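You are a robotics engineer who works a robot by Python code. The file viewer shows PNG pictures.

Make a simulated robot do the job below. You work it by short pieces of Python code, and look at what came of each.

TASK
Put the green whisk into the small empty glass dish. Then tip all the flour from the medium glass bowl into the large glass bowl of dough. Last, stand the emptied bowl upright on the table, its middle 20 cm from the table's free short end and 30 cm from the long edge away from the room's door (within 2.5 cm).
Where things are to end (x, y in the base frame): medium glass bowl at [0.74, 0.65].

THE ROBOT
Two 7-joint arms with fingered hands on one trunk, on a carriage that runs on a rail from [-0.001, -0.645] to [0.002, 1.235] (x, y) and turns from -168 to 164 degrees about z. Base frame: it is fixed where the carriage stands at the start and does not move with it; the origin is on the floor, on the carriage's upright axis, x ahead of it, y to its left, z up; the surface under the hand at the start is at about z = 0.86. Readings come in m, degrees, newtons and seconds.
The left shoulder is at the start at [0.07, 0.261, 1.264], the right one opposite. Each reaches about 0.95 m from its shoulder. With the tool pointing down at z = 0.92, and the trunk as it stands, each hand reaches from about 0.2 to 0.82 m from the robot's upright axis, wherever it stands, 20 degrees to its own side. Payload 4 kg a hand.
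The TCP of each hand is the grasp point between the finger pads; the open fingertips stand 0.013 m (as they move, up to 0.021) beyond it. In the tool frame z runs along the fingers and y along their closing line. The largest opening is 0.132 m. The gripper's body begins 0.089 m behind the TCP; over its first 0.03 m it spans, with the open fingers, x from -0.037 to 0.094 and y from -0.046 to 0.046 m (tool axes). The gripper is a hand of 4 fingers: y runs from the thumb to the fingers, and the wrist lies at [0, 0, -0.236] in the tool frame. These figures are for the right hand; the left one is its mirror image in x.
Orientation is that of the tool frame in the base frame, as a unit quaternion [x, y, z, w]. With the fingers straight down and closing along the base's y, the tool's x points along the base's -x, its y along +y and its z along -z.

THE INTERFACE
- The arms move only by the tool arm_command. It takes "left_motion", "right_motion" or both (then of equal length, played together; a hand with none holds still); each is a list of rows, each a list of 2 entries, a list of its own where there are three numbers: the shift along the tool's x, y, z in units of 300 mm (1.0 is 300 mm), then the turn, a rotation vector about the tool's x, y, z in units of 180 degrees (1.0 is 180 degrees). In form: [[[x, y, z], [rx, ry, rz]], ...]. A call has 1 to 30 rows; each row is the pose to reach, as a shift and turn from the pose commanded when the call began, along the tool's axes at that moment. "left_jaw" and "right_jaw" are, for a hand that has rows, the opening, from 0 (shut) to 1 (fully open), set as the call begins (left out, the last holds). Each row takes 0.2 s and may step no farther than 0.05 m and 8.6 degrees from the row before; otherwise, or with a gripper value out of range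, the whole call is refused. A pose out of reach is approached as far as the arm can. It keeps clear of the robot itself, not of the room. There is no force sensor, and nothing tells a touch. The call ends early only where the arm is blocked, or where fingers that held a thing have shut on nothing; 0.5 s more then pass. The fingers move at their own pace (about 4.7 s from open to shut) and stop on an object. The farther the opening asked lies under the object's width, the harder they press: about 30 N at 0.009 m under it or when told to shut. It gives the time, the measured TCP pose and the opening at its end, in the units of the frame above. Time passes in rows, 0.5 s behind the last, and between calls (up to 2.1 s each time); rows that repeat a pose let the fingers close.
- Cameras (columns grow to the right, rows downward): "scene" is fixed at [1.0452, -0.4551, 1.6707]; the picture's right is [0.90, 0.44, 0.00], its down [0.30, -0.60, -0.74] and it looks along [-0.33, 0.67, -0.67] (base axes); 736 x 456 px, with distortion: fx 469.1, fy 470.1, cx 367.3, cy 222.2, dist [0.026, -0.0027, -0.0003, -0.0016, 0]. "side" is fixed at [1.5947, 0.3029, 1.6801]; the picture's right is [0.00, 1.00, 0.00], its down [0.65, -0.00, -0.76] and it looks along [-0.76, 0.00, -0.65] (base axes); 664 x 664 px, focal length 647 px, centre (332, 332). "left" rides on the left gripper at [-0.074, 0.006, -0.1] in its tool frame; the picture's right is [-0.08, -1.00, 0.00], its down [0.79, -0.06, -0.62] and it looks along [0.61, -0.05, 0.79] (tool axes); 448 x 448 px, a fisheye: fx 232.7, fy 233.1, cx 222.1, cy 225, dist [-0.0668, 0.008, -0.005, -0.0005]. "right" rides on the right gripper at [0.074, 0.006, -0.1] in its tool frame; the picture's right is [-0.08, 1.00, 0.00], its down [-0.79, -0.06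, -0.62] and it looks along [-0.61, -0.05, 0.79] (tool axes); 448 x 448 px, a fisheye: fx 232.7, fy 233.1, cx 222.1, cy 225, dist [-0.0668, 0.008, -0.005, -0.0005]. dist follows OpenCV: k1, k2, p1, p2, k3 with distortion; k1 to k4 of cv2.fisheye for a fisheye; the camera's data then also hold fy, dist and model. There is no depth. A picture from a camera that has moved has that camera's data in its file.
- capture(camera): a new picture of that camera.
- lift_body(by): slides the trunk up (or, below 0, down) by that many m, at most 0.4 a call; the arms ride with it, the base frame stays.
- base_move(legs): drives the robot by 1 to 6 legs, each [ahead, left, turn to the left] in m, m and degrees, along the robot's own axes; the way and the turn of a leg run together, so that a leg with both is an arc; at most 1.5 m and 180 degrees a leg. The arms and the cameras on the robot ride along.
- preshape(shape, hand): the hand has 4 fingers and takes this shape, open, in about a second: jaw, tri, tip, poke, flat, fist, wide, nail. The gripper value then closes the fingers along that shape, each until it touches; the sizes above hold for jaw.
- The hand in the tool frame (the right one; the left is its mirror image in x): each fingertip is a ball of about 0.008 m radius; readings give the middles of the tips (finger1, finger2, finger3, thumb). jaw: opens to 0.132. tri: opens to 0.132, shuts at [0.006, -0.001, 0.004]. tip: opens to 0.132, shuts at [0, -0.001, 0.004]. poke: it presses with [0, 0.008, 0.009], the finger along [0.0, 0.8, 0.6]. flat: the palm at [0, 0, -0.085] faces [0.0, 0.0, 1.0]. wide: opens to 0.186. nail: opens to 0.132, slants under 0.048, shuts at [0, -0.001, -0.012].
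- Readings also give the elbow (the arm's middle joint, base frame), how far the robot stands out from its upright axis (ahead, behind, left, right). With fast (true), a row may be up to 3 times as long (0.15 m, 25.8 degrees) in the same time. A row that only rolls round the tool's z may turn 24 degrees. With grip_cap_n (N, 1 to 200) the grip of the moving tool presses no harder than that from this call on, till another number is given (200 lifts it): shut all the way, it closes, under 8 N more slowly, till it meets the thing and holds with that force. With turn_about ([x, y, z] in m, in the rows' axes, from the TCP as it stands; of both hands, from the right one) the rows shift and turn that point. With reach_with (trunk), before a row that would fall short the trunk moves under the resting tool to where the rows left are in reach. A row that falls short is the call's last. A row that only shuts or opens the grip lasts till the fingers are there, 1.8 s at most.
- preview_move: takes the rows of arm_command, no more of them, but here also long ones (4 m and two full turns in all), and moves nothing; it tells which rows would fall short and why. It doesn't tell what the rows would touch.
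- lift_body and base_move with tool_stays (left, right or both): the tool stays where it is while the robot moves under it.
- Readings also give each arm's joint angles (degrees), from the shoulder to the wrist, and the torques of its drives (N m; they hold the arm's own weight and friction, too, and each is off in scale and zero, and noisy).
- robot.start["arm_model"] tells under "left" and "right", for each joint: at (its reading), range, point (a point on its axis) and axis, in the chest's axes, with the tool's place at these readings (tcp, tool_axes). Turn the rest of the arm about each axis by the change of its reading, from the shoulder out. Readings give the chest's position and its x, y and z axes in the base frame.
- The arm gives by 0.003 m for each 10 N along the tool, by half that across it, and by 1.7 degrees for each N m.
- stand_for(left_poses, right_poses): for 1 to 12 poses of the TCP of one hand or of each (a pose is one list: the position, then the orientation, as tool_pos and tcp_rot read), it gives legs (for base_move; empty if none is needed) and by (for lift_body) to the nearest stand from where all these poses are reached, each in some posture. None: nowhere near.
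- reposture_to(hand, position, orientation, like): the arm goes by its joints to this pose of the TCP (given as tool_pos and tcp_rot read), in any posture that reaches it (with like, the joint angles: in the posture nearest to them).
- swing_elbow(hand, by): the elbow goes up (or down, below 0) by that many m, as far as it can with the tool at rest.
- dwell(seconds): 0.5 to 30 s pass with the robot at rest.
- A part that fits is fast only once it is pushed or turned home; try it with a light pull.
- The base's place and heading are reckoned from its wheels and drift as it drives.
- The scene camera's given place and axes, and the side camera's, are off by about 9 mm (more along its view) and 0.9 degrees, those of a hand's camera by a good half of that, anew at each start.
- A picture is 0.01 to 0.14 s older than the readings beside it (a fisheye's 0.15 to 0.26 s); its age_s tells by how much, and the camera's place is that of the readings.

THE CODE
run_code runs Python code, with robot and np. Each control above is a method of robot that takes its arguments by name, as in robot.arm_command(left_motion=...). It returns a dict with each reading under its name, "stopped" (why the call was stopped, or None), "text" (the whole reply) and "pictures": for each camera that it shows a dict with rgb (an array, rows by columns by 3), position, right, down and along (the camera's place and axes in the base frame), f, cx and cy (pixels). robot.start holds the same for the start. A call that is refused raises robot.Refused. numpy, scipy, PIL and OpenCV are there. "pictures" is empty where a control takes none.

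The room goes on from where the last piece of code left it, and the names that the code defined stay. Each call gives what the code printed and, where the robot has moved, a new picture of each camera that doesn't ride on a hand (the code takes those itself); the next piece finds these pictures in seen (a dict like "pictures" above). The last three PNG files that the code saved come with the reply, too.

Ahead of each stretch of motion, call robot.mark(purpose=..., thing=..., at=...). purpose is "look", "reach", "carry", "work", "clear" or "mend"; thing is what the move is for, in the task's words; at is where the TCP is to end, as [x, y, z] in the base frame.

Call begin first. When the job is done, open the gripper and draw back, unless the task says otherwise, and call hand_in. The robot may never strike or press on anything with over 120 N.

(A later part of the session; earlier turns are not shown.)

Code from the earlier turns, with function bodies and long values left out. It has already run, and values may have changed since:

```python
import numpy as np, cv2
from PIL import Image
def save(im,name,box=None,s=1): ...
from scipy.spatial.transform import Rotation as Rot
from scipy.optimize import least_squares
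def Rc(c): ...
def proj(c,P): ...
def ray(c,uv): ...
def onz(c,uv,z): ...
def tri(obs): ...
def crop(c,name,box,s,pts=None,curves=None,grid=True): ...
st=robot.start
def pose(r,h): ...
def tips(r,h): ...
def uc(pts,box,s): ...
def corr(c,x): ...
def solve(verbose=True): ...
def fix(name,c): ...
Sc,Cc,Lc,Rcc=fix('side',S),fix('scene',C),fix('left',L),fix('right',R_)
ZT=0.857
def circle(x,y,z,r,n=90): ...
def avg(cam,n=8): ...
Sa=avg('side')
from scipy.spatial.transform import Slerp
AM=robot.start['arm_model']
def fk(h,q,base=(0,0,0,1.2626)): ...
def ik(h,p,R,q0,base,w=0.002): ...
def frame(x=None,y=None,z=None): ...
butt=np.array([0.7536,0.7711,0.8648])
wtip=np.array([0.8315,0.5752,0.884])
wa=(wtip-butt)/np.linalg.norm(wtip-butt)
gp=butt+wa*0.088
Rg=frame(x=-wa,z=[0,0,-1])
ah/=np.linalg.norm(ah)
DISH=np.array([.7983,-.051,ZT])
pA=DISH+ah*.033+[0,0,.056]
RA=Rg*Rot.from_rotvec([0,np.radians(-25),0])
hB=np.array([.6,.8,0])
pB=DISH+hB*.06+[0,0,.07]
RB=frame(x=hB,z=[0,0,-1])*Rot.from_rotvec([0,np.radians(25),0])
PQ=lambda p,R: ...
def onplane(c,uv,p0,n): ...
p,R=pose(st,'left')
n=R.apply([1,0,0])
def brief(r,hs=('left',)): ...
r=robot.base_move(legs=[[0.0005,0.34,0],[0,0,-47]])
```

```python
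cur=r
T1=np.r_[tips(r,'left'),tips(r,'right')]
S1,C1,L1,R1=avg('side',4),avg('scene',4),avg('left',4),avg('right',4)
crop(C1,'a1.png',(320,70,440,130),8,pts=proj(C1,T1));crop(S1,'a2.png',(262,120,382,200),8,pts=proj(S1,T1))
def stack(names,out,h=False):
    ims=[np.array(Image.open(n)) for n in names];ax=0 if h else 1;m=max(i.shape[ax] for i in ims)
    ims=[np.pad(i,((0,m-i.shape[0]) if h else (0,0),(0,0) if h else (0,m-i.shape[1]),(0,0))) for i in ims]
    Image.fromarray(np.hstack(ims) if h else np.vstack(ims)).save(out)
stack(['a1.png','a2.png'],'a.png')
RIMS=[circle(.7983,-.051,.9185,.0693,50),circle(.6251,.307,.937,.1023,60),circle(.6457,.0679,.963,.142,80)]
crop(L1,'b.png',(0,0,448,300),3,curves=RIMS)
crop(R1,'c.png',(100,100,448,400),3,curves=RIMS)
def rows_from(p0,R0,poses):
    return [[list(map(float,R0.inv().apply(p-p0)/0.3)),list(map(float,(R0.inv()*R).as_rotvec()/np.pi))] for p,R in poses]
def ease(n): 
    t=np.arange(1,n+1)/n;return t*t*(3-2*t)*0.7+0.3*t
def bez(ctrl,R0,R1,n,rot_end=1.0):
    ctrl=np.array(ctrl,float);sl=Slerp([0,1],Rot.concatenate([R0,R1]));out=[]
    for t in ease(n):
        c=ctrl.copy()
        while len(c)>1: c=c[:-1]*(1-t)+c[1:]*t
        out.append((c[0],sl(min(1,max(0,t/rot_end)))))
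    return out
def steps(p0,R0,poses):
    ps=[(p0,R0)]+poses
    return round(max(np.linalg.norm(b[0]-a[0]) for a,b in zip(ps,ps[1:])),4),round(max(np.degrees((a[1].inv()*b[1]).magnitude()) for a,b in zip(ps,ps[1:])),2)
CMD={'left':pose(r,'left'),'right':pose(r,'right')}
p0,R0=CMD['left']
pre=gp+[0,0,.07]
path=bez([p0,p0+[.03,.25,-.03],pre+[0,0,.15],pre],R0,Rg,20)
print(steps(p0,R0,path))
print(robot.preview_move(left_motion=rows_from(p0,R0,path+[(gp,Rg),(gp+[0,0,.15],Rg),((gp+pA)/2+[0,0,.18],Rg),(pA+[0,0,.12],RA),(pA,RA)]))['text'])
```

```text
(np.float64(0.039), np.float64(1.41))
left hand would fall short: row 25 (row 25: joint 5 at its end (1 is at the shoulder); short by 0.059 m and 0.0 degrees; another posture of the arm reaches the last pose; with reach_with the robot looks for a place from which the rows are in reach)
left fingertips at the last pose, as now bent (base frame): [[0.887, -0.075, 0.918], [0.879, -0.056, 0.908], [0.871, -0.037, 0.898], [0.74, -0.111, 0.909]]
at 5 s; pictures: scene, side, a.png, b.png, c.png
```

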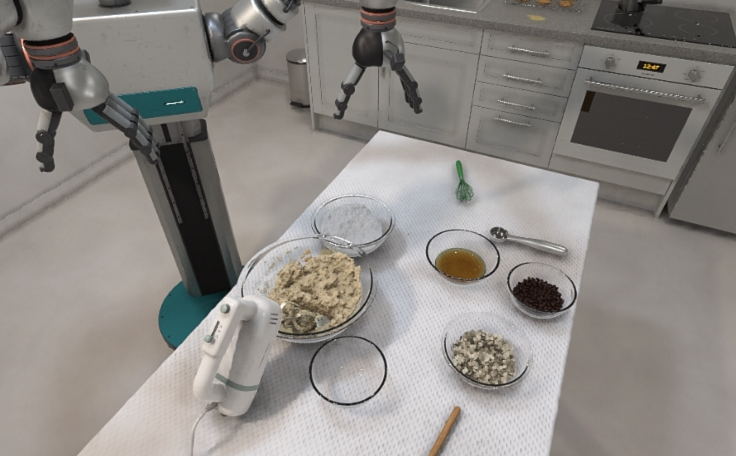

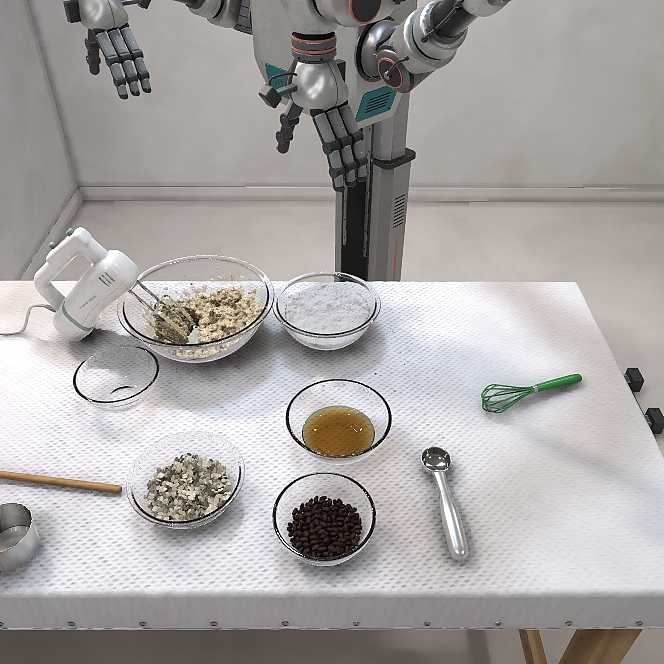

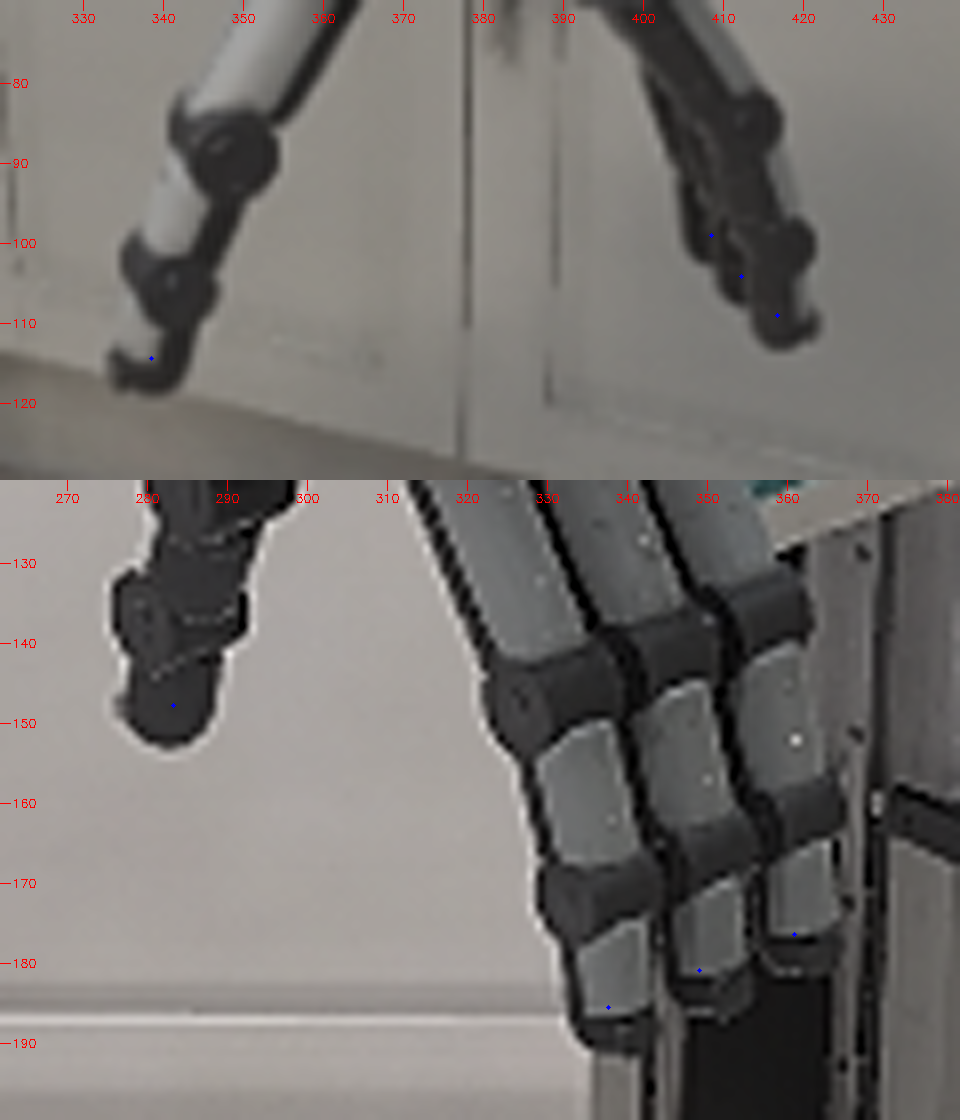

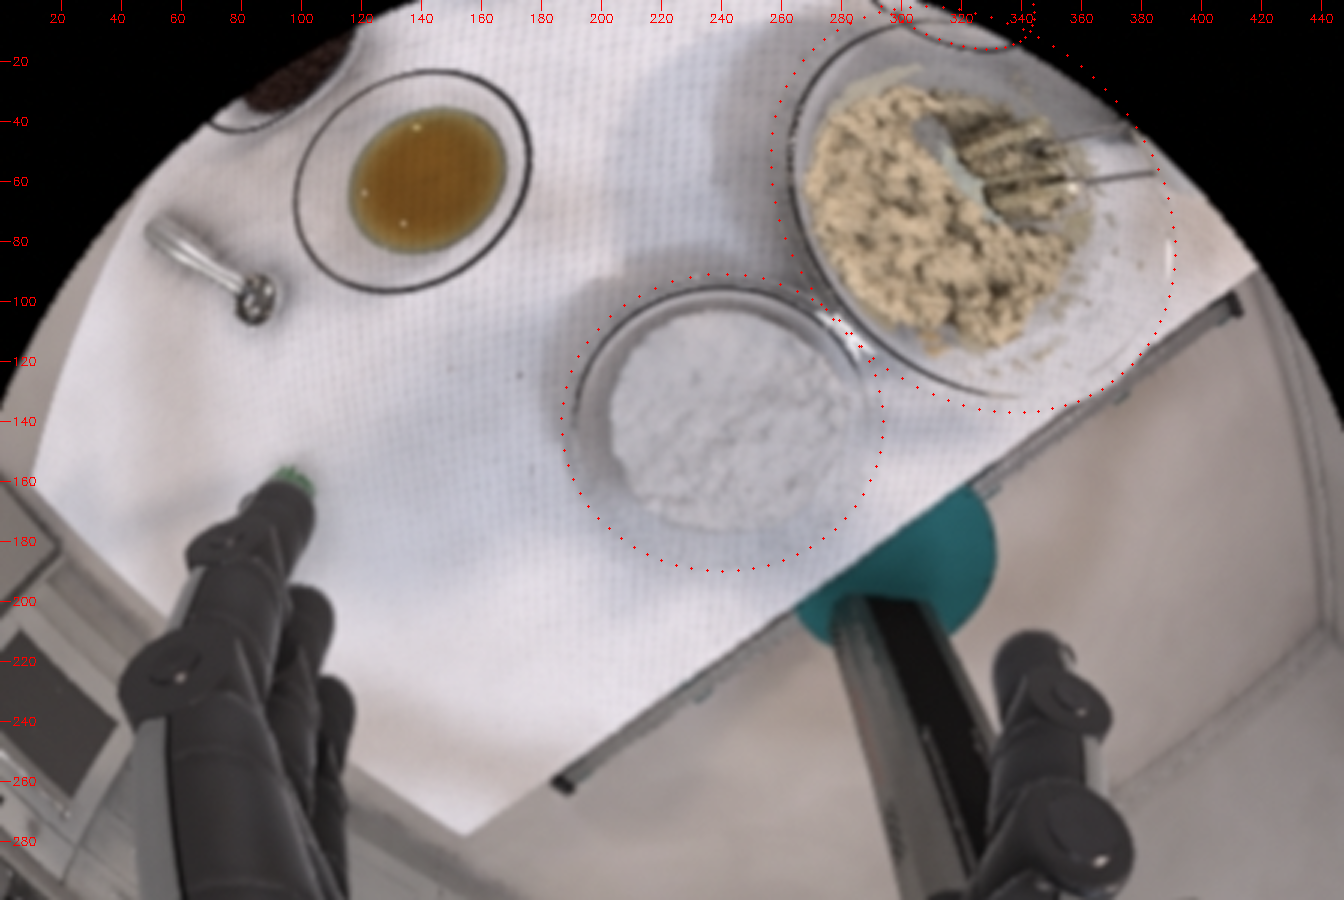

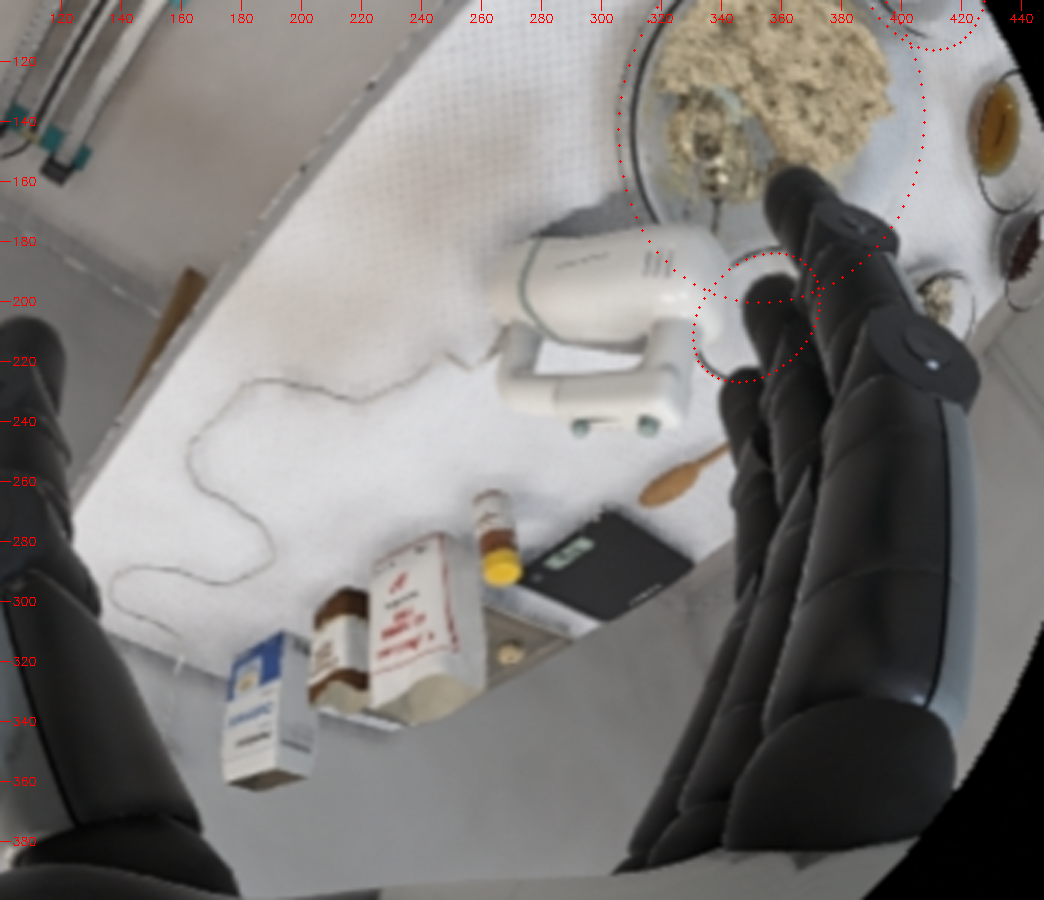

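```python
def basef(r):
    c=r['chest position'];a=r['chest axes'][0];return (c[0],c[1],np.degrees(np.arctan2(a[1],a[0])),c[2])
def swivel(h,q,base):
    P=fk(h,q,base)[2];s,e,w=P[1],P[3],P[5];d=(w-s)/np.linalg.norm(w-s)
    up=np.array([0,0,1.])-d*d[2];up/=np.linalg.norm(up);out=np.cross(up,d)*(1 if h=='left' else -1)
    return np.degrees(np.arctan2((e-s)@up,(e-s)@out))
def allik(h,p,R,base,n=30,seed=0):
    rng=np.random.default_rng(seed);lo,hi=np.array(AM[h]['range']).T;out=[]
    for _ in range(n):
        q,e1,e2=ik(h,p,R,rng.uniform(lo,hi),base)
        if e1<.002 and e2<1: out.append((swivel(h,q,base),q,min(np.min(q-lo),np.min(hi-q))))
    return sorted(out,key=lambda a:a[0])
B=basef(cur);print(B)
np.set_printoptions(suppress=True,linewidth=160)
for nm,p,R in [('pre',pre,Rg),('A',pA,RA)]:
    print(nm)
    for s,q,m in allik('left',p,R,B,30): print(round(s),np.round(q),round(m))
```

```text
(0.0014, 0.3449, np.float64(-47.35052421241705), 1.2641)
pre
-173 [ 77.  31.  98.  89. 101.  89. 128.] 26
-168 [ 73.  32.  91.  65. -74. -92. -28.] 23
-131 [  47.   34.   68.   70.  -36. -113.  -15.] 2
-32 [ -24.   62.   56.   67. -126.  104. -157.] 11
-24 [-35.  64.  49.  89.  69. -99.  48.] 16
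-20 [-40.  66.  50.  89.  71. -97.  49.] 18
28 [  49.  104.  -82.   66.  -67.   65. -154.] 18
33 [  36.  105.  -75.   66.  -61.   62. -155.] 17
62 [  -9.  114.  -61.   72.  -25.   46. -171.] 1
63 [ 169.   65.  120.   72.  -24.   46. -171.] 1
63 [ 169.   65.  120.   72.  -24.   46. -171.] 1
68 [169.  64. 135.  86. 135. -44.  36.] 1
81 [-27. 122. -61.  78.   4.  40. 171.] 1
81 [-27. 122. -61.  78.   4.  40. 171.] 1
81 [152.  58. 119.  78.   4.  40. 171.] 1
92 [144.  54. 118.  81.  19.  40. 161.] 11
92 [144.  54. 118.  81.  20.  40. 160.] 12
96 [-39. 127. -62.  82.  24.  40. 157.] 15
113 [ -50.  132.  -45.   73. -163.  -44.   -5.] 1
126 [ 120.   44.  130.   70. -145.  -50.  -15.] 17
128 [ 118.   44.  128.   69. -141.  -51.  -17.] 19
136 [113.  39. 112.  89.  68.  56. 132.] 35
146 [106.  37. 110.  89.  75.  61. 129.] 37
151 [ 103.   38.  116.   66. -115.  -64.  -26.] 31
170 [ 89.  35. 105.  65. -96. -77. -30.] 38
A
-129 [ 74.   9. -53.  19.  60. -61.  74.] 17
-129 [ 74.   9. -53.  19.  60. -61.  74.] 17
-126 [ 74.   9. -53.  19.  60. -61.  74.] 17
-122 [ 74.   9. -54.  20.  60. -61.  74.] 18
-72 [  76.    2.   85.   19.  119.   61. -139.] 17
-13 [  81.    6.  128.   14.   75.   54. -138.] 12
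7 [ 79.  15. -92.  29.  93. -54.  81.] 27
25 [  84.    6.  142.   18.   61.   51. -139.] 5
98 [  84.   11. -115.   21.  119.  -50.   75.] 19
at 5 s; pictures: none, as the robot has not moved
```

```python
def go(path,h='left',jaw=None,**kw):
    global cur
    p0,R0=CMD[h];s=steps(p0,R0,path)
    a={h+'_motion':rows_from(p0,R0,path)}
    if jaw is not None: a[h+'_jaw']=float(jaw)
    r=robot.arm_command(**a,**kw);cur=r
    p,R=pose(r,h);e=p-path[-1][0];ea=np.degrees((R*path[-1][1].inv()).as_rotvec())
    print('steps',s,'err mm',np.round(e*1000,1),'deg',np.round(ea,1))
    CMD[h]=path[-1] if r['stopped'] is None and np.linalg.norm(e)<.012 else (p,R)
    brief(r,(h,))
    extra=[l for l in r['text'].split('\n') if not l.startswith(('left_','right_','time_s','chest','robot x','stands','trunk travel'))]
    if extra: print(extra)
    return r
robot.mark(purpose='reach',thing='green whisk',at=list(map(float,gp)))
r=robot.preshape(shape='tip',hand='left');brief(r)
r=go(path,jaw=0.042/0.132)
L2=avg('left',4);S2=avg('side',4);C2=avg('scene',4)
wl=np.array([butt+wa*s for s in np.linspace(0,.2117,25)])
crop(L2,'a.png',(0,0,448,448),2,curves=[wl],pts=proj(L2,np.r_[tips(r,'left'),[gp]]))
crop(C2,'b.png',(400,50,560,210),6,pts=proj(C2,tips(r,'left')))
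crop(S2,'c.png',(470,250,664,430),5,pts=proj(S2,tips(r,'left')))
```

```text
t 5.5 stopped None base [0.003, 0.342, -47.1] chest [-0.0002, 0.3447, 1.2646]
left [0.6936, 0.2882, 1.2556] [0.402, 0.916, 0.0, 0.001] w 0.132 
 q [-19.2, 131.3, 14.6, 82.9, -50.4, 86.5, -85.8] 
 tq [14.16, 13.71, 7.08, -5.27, 0.81, -0.1, 0.03] 
 tips [[-0.0233, 0.1001, -0.0094], [0.0, 0.0736, 0.005], [0.0228, 0.0995, -0.0101], [-0.0001, -0.076, 0.003]] elbow [0.5165, 0.5742, 1.4918]
steps (np.float64(0.039), np.float64(1.41)) err mm [-2.2 -0.7  0.5] deg [-0.1  0.3  0.3]
t 9.9 stopped None base [0.003, 0.342, -47.1] chest [0.0001, 0.3449, 1.2646]
left [0.7838, 0.689, 0.9433] [0.559, 0.829, -0.002, -0.002] w 0.0416 
 q [43.9, 104.3, -79.4, 66.3, -64.4, 64.1, -153.6] 
 tq [2.46, 17.89, 7.51, -3.07, 0.72, -0.2, 0.05] 
 tips [[-0.0226, 0.1025, -0.0114], [-0.0001, 0.0299, 0.006], [0.0233, 0.1035, -0.0122], [0.0004, -0.0312, 0.0031]] elbow [0.4871, 0.7508, 1.3156]
["left joints allow a turn about the tool's z of: [20.0, -360.0]"]
at 10 s; pictures: scene, side, a.png, b.png, c.png
```

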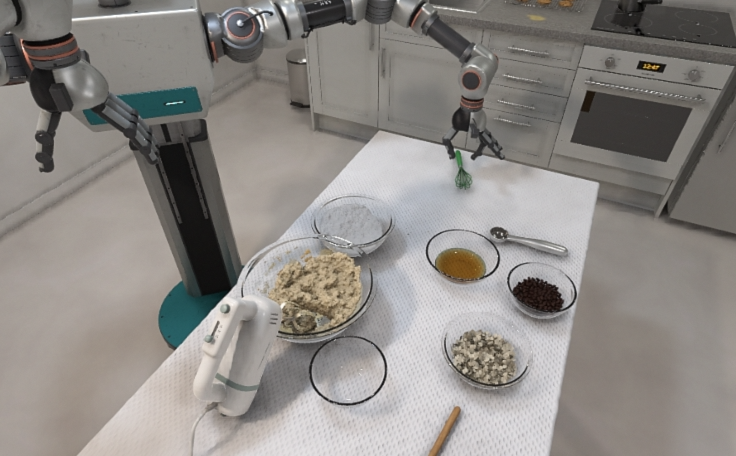

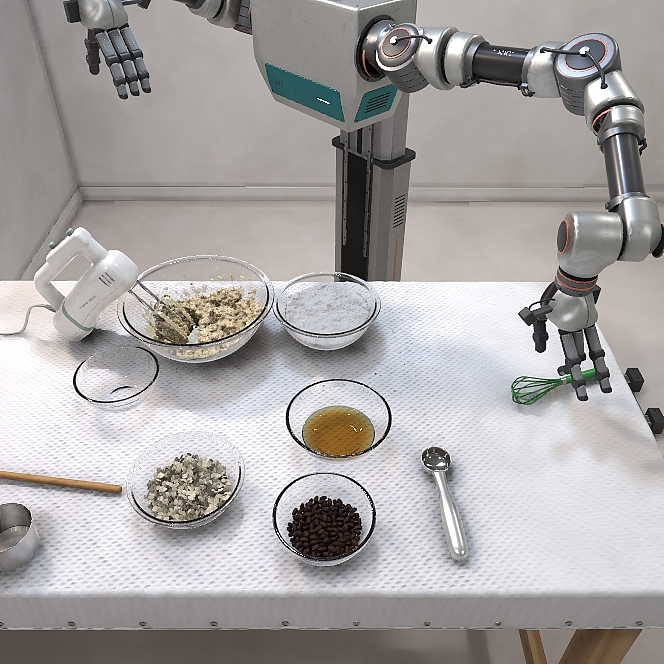

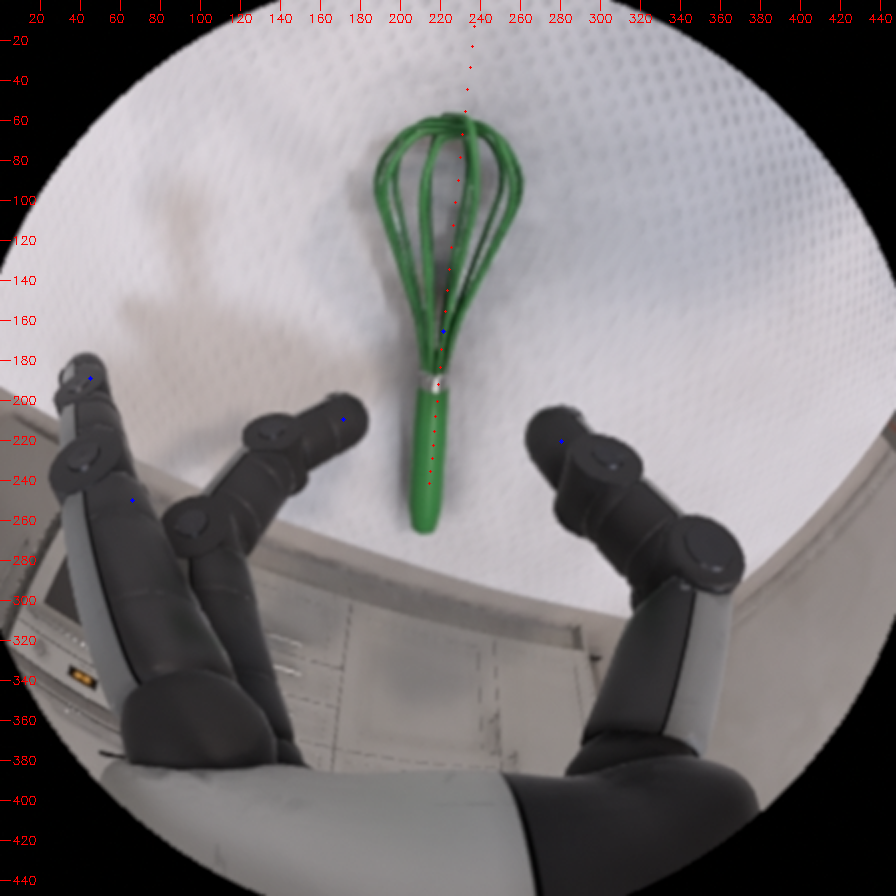

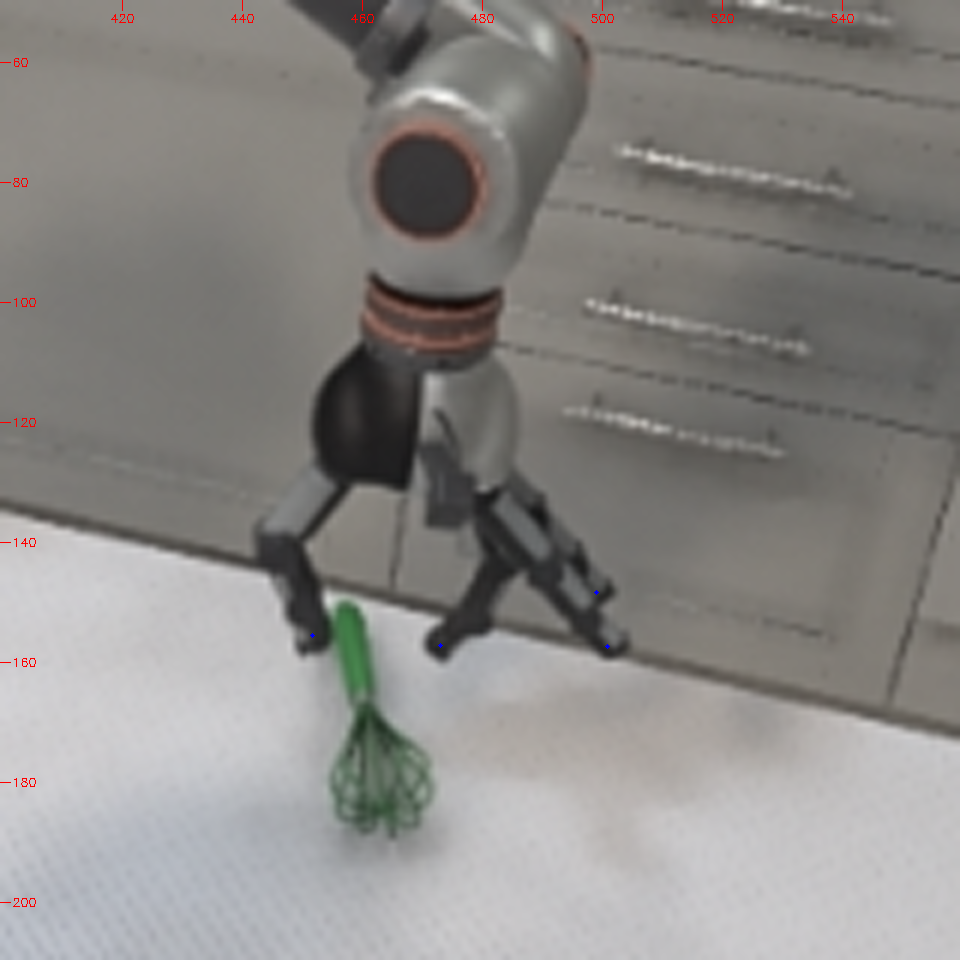

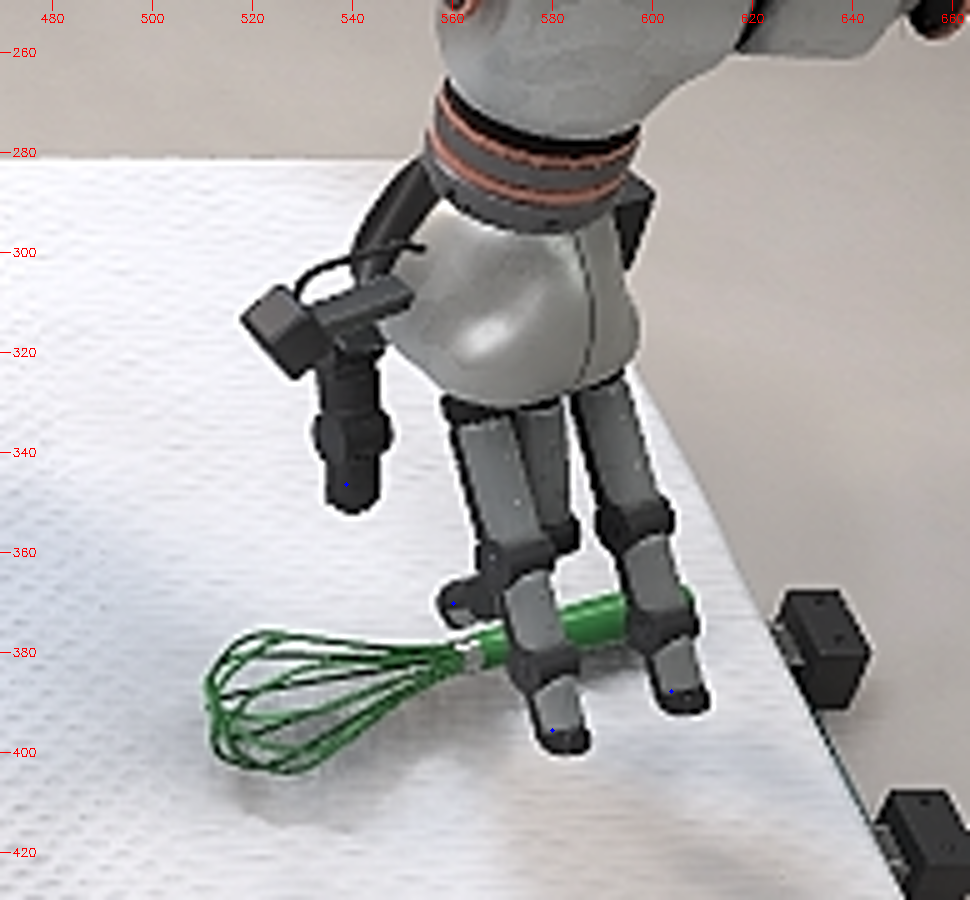

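```python
b2=tri([(L2,(212,265.5)),(C2,(457.5,151)),(S2,(607.5,370))]);f2=tri([(L2,(216.3,191.5)),(C2,(460,166)),(S2,(563.7,380.3))]);t2=tri([(L2,(225,61)),(C2,(463,185)),(S2,(512.5,391.5))])
print(b2,f2,t2,sep='\n')
d=np.abs(S2['rgb'].astype(int)-Sa['rgb'].astype(int)).clip(0,85)*3
save(d,'a.png',(0,220,664,600),2)
L3=avg('left',2);print(np.abs(L3['rgb'].astype(int)-L2['rgb']).max())
crop(L2,'b.png',(60,40,390,400),3)
p,R=pose(cur,'left');n=R.apply([1,0,0])
print(np.round(R.inv().apply(onplane(L2,[(95,261),(135,214),(353,277),(302,231)],p-n*.009,n)-p),4))
print(np.round(R.inv().apply(onplane(L2,[(170,210),(278.5,219)],p,n)-p),4))
```

```text
(array([0.73554685, 0.82168719, 0.8629223 ]), [array([-1.8,  7.4]), array([-0.2,  1.5]), array([-2.4,  1.1])])
(array([0.7772173 , 0.72094029, 0.87952614]), [array([-2.3, 12. ]), array([1. , 1.3]), array([-4.8,  0.2])])
(array([0.81785839, 0.61957334, 0.89406133]), [array([0.3, 7.7]), array([ 1.8, -0.2]), array([-4.1, -0.5])])
6
[[-0.009   0.0529 -0.0447]
 [-0.009   0.0445 -0.0122]
 [-0.009  -0.0535 -0.0464]
 [-0.009  -0.036  -0.0173]]
[[ 0.      0.0306  0.0054]
 [ 0.     -0.03    0.0036]]
at 10 s; pictures: a.png, b.png
```

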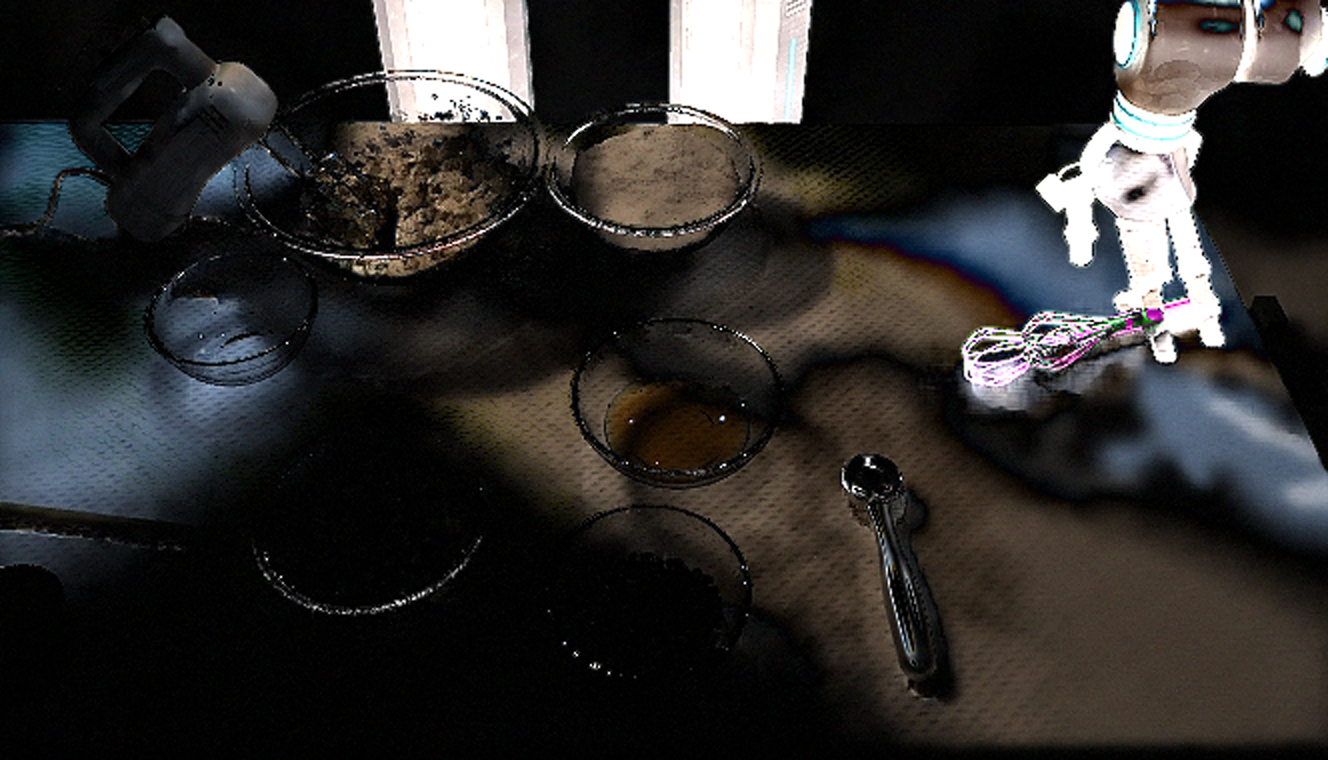

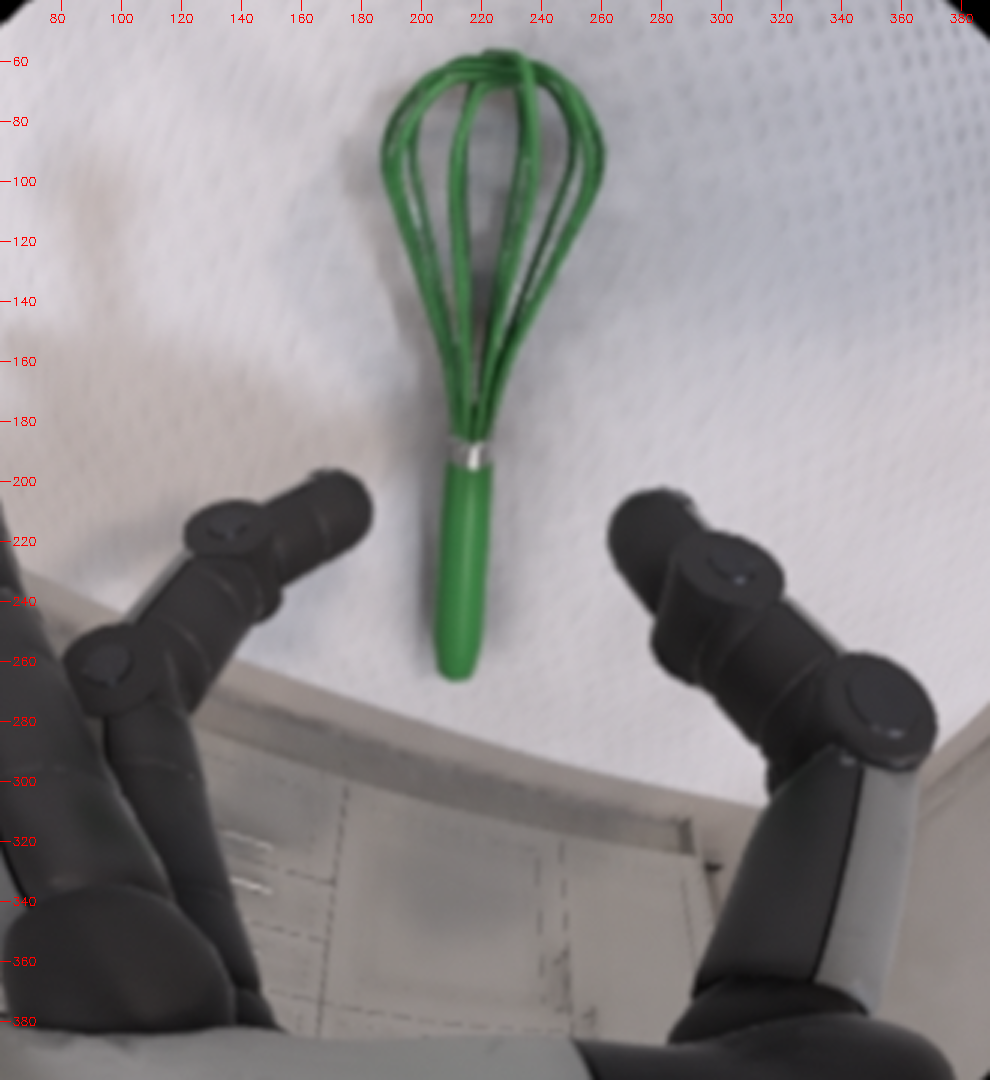

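```python
S3,C3=avg('side',4),avg('scene',4)
rr=robot.capture(camera='left');print(rr['text'])
for (l,c,s,z) in [((212,265.5),(457.5,151),(607.5,370),.8648),((216.3,191.5),(460,166),(563.7,380.3),.8752),((225,61),(463,185),(512.5,391.5),.884)]:
    print(tri([(C2,c),(S2,s)]),onz(L2,l,z),onz(S2,s,z),onz(C2,c,z))
tb=np.array([[x,0.8536,ZT] for x in np.linspace(.445,1.1,60)]+[[.445,y,ZT] for y in np.linspace(.3,.85,40)])
crop(L3,'a.png',(0,0,448,448),2,curves=[tb])
crop(C3,'b.png',(430,130,520,200),10,pts=proj(C3,tips(cur,'left')),curves=[tb])
crop(S3,'c.png',(500,320,630,420),8,pts=proj(S3,tips(cur,'left')),curves=[tb])
```

```text
taken
(array([0.73490927, 0.82564733, 0.86566842]), [array([0.1, 0.1]), array([ 0.1, -0.2])]) [[0.74004053 0.80664355 0.8648    ]] [[0.73444769 0.8259041  0.8648    ]] [[0.73430523 0.82757555 0.8648    ]]
(array([0.77129142, 0.73239213, 0.87490286]), [array([0.1, 0.2]), array([ 0.1, -0.3])]) [[0.77949028 0.71202008 0.8752    ]] [[0.77230229 0.73181767 0.8752    ]] [[0.7709635  0.73276097 0.8752    ]]
(array([0.81065985, 0.62965007, 0.88497333]), [array([-0. , -0.2]), array([-0.1,  0.2])]) [[0.82061339 0.61421053 0.884     ]] [[0.80914384 0.63034258 0.884     ]] [[0.81071291 0.63038801 0.884     ]]
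at 10 s; pictures: a.png, b.png, c.png
```

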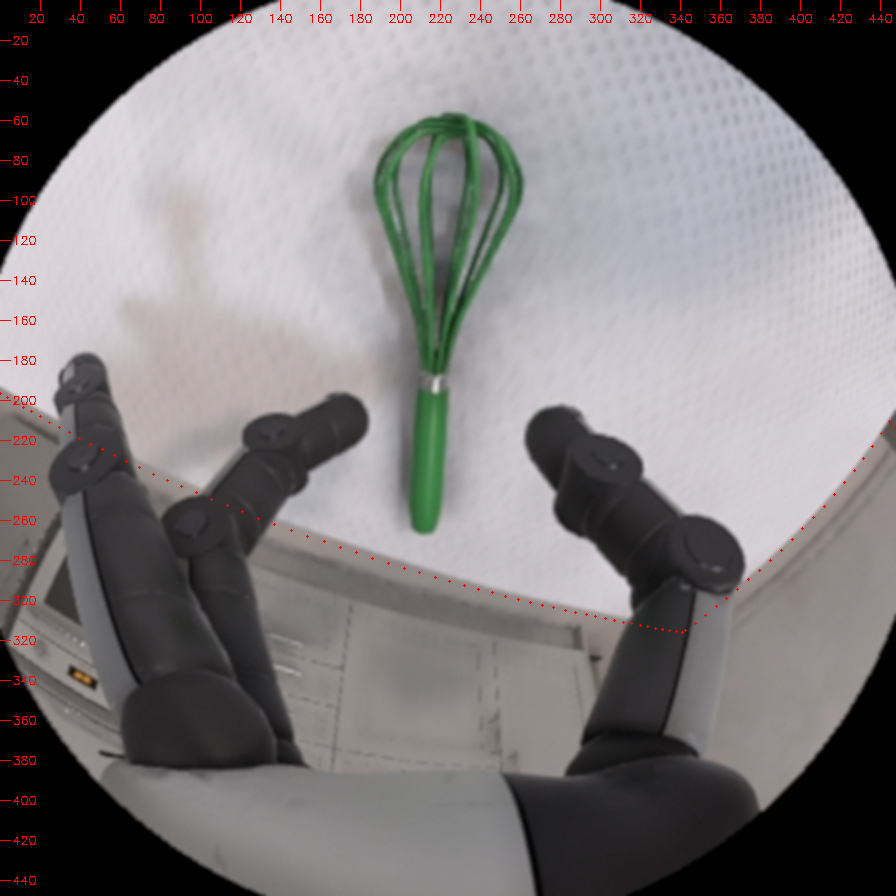

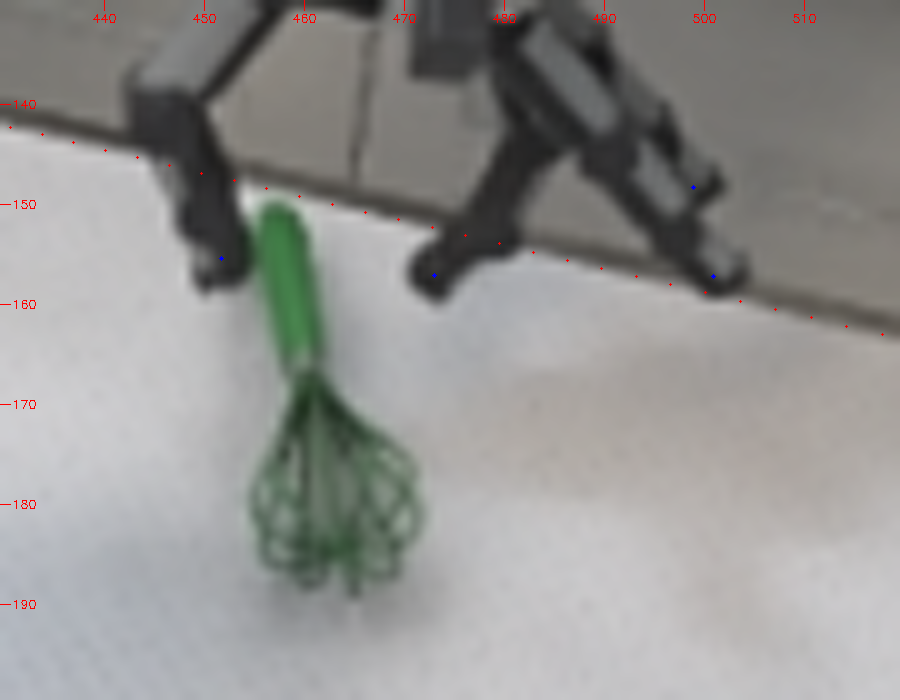

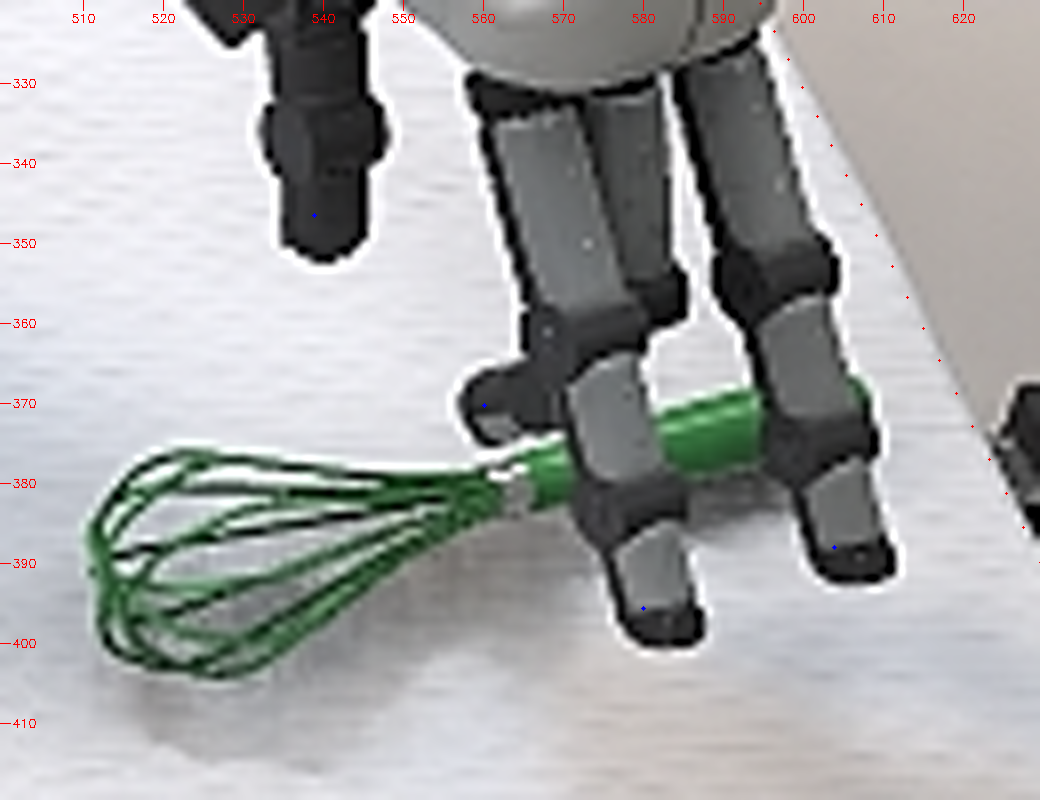

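```python
raw=robot.capture(camera='left')['pictures']['left']
p,R=pose(cur,'left')
print({k:v for k,v in raw.items() if k!='rgb'}, p+R.apply([-.074,.006,-.1]), R.apply([.61,-.05,.79]))
print(onz(L3,[(5,196),(120,251),(160,265),(200,278.5),(260,295),(310,304.5),(380,283),(410,253),(440,219)],ZT))
crop(L3,'a.png',(0,160,448,340),3,curves=[tb])
crop(L1,'b.png',(0,100,300,300),4,curves=[tb,wl])
g=L3['rgb'].astype(float).mean(2);hp=g-cv2.GaussianBlur(g,(0,0),6)
save(np.dstack([np.clip(128+hp*12,0,255)]*3),'c.png',s=2)
```

```text
{'position': array([0.8166, 0.6226, 1.0421]), 'right': array([-0.8955, -0.4452,  0.0039]), 'down': array([-0.3476,  0.7046,  0.6187]), 'along': array([-0.2782,  0.5526, -0.7856]), 'f': 232.7, 'cx': 222.1, 'cy': 225.0, 'fy': 233.1, 'dist': array([-0.0668,  0.008 , -0.005 , -0.0005]), 'model': 'fisheye', 'age_s': 0.205} [0.81765747 0.62275325 1.04318514] [-0.27940582  0.5459225  -0.7890507 ]
[[1.06066344 0.84666101 0.857     ]
 [0.84699833 0.84601959 0.857     ]
 [0.79370017 0.84430235 0.857     ]
 [0.73975832 0.84469557 0.857     ]
 [0.64890404 0.84356267 0.857     ]
 [0.55191818 0.83826734 0.857     ]
 [0.44812397 0.74738475 0.857     ]
 [0.44833191 0.66912579 0.857     ]
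 [0.43936173 0.58492411 0.857     ]]
at 10 s; pictures: a.png, b.png, c.png
```

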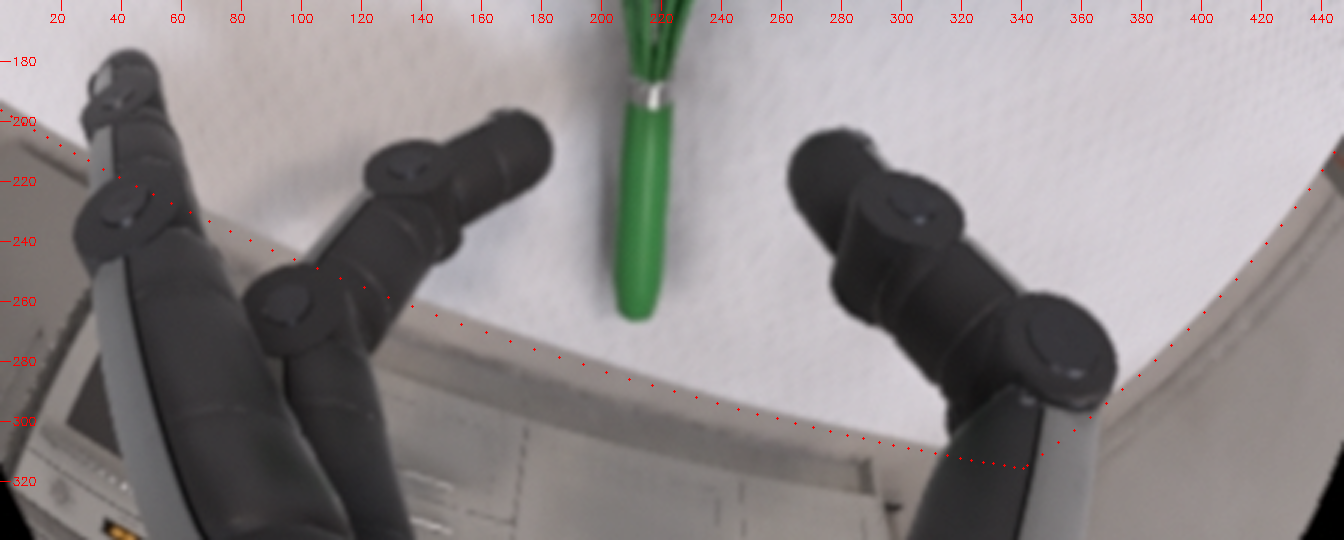

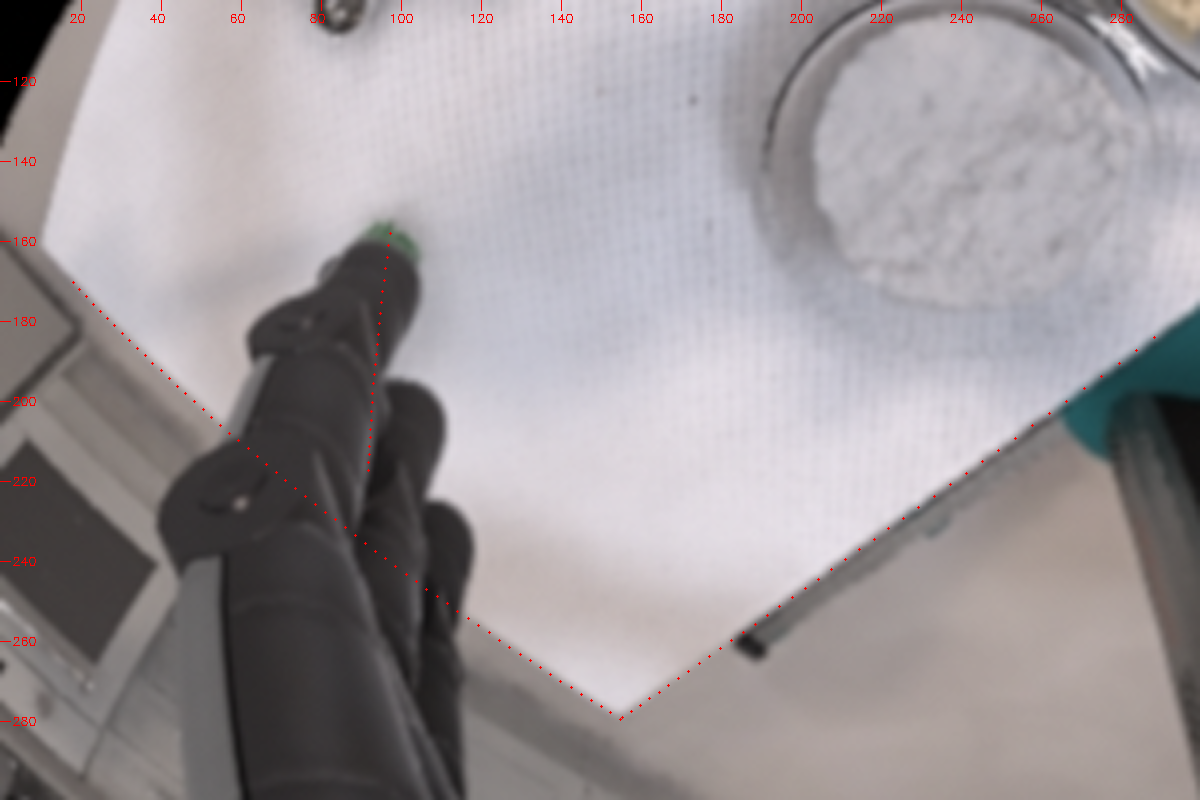

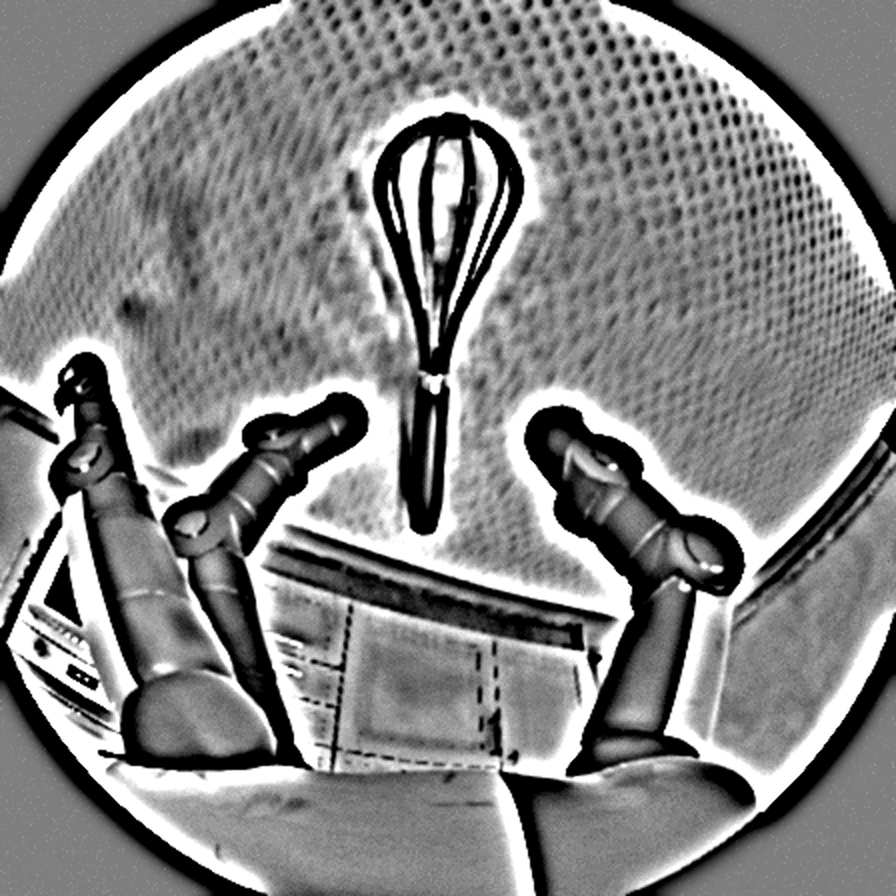

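```python
butt=np.array([0.7349,0.8256,0.8652]);wtip=np.array([0.8107,0.6297,0.8845]);wa=(wtip-butt)/np.linalg.norm(wtip-butt)
gp=butt+wa*0.088+[0,-.005,0]
robot.mark(purpose='reach',thing='green whisk',at=list(map(float,gp)))
p0,R0=CMD['left']
r=go(bez([p0,gp+[0,0,.06],gp+[0,0,.035]],R0,Rg,4),jaw=0.036/0.132)
def shots(n=3): return avg('left',n),avg('side',n),avg('scene',n)
L2,S2,C2=shots()
wl=np.array([butt+wa*s for s in np.linspace(0,.2117,25)])
crop(L2,'a.png',(100,0,350,350),4,curves=[wl],pts=proj(L2,np.r_[tips(r,'left'),[gp]]))
crop(C2,'b.png',(430,120,520,200),10,curves=[wl],pts=proj(C2,tips(cur,'left')))
crop(S2,'c.png',(500,320,640,420),8,curves=[wl],pts=proj(S2,tips(cur,'left')))
```

```text
steps (np.float64(0.0239), np.float64(0.0)) err mm [-3.  -1.4  0.9] deg [-0.   0.2  0.3]
t 11.1 stopped None base [0.003, 0.342, -47.1] chest [-0.0002, 0.3449, 1.2646]
left [0.7635, 0.7375, 0.9092] [0.559, 0.829, -0.001, -0.001] w 0.0362 
 q [45.0, 105.6, -91.6, 64.7, -55.7, 56.7, -162.3] 
 tq [0.81, 18.29, 6.57, -4.04, 0.62, -0.14, 0.06] 
 tips [[-0.0226, 0.1025, -0.0114], [-0.0006, 0.0254, 0.0046], [0.0233, 0.1035, -0.0122], [0.0004, -0.0288, 0.0038]] elbow [0.4741, 0.7572, 1.3101]
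["left joints allow a turn about the tool's z of: [10.0, -360.0]"]
at 11 s; pictures: scene, side, a.png, b.png, c.png
```

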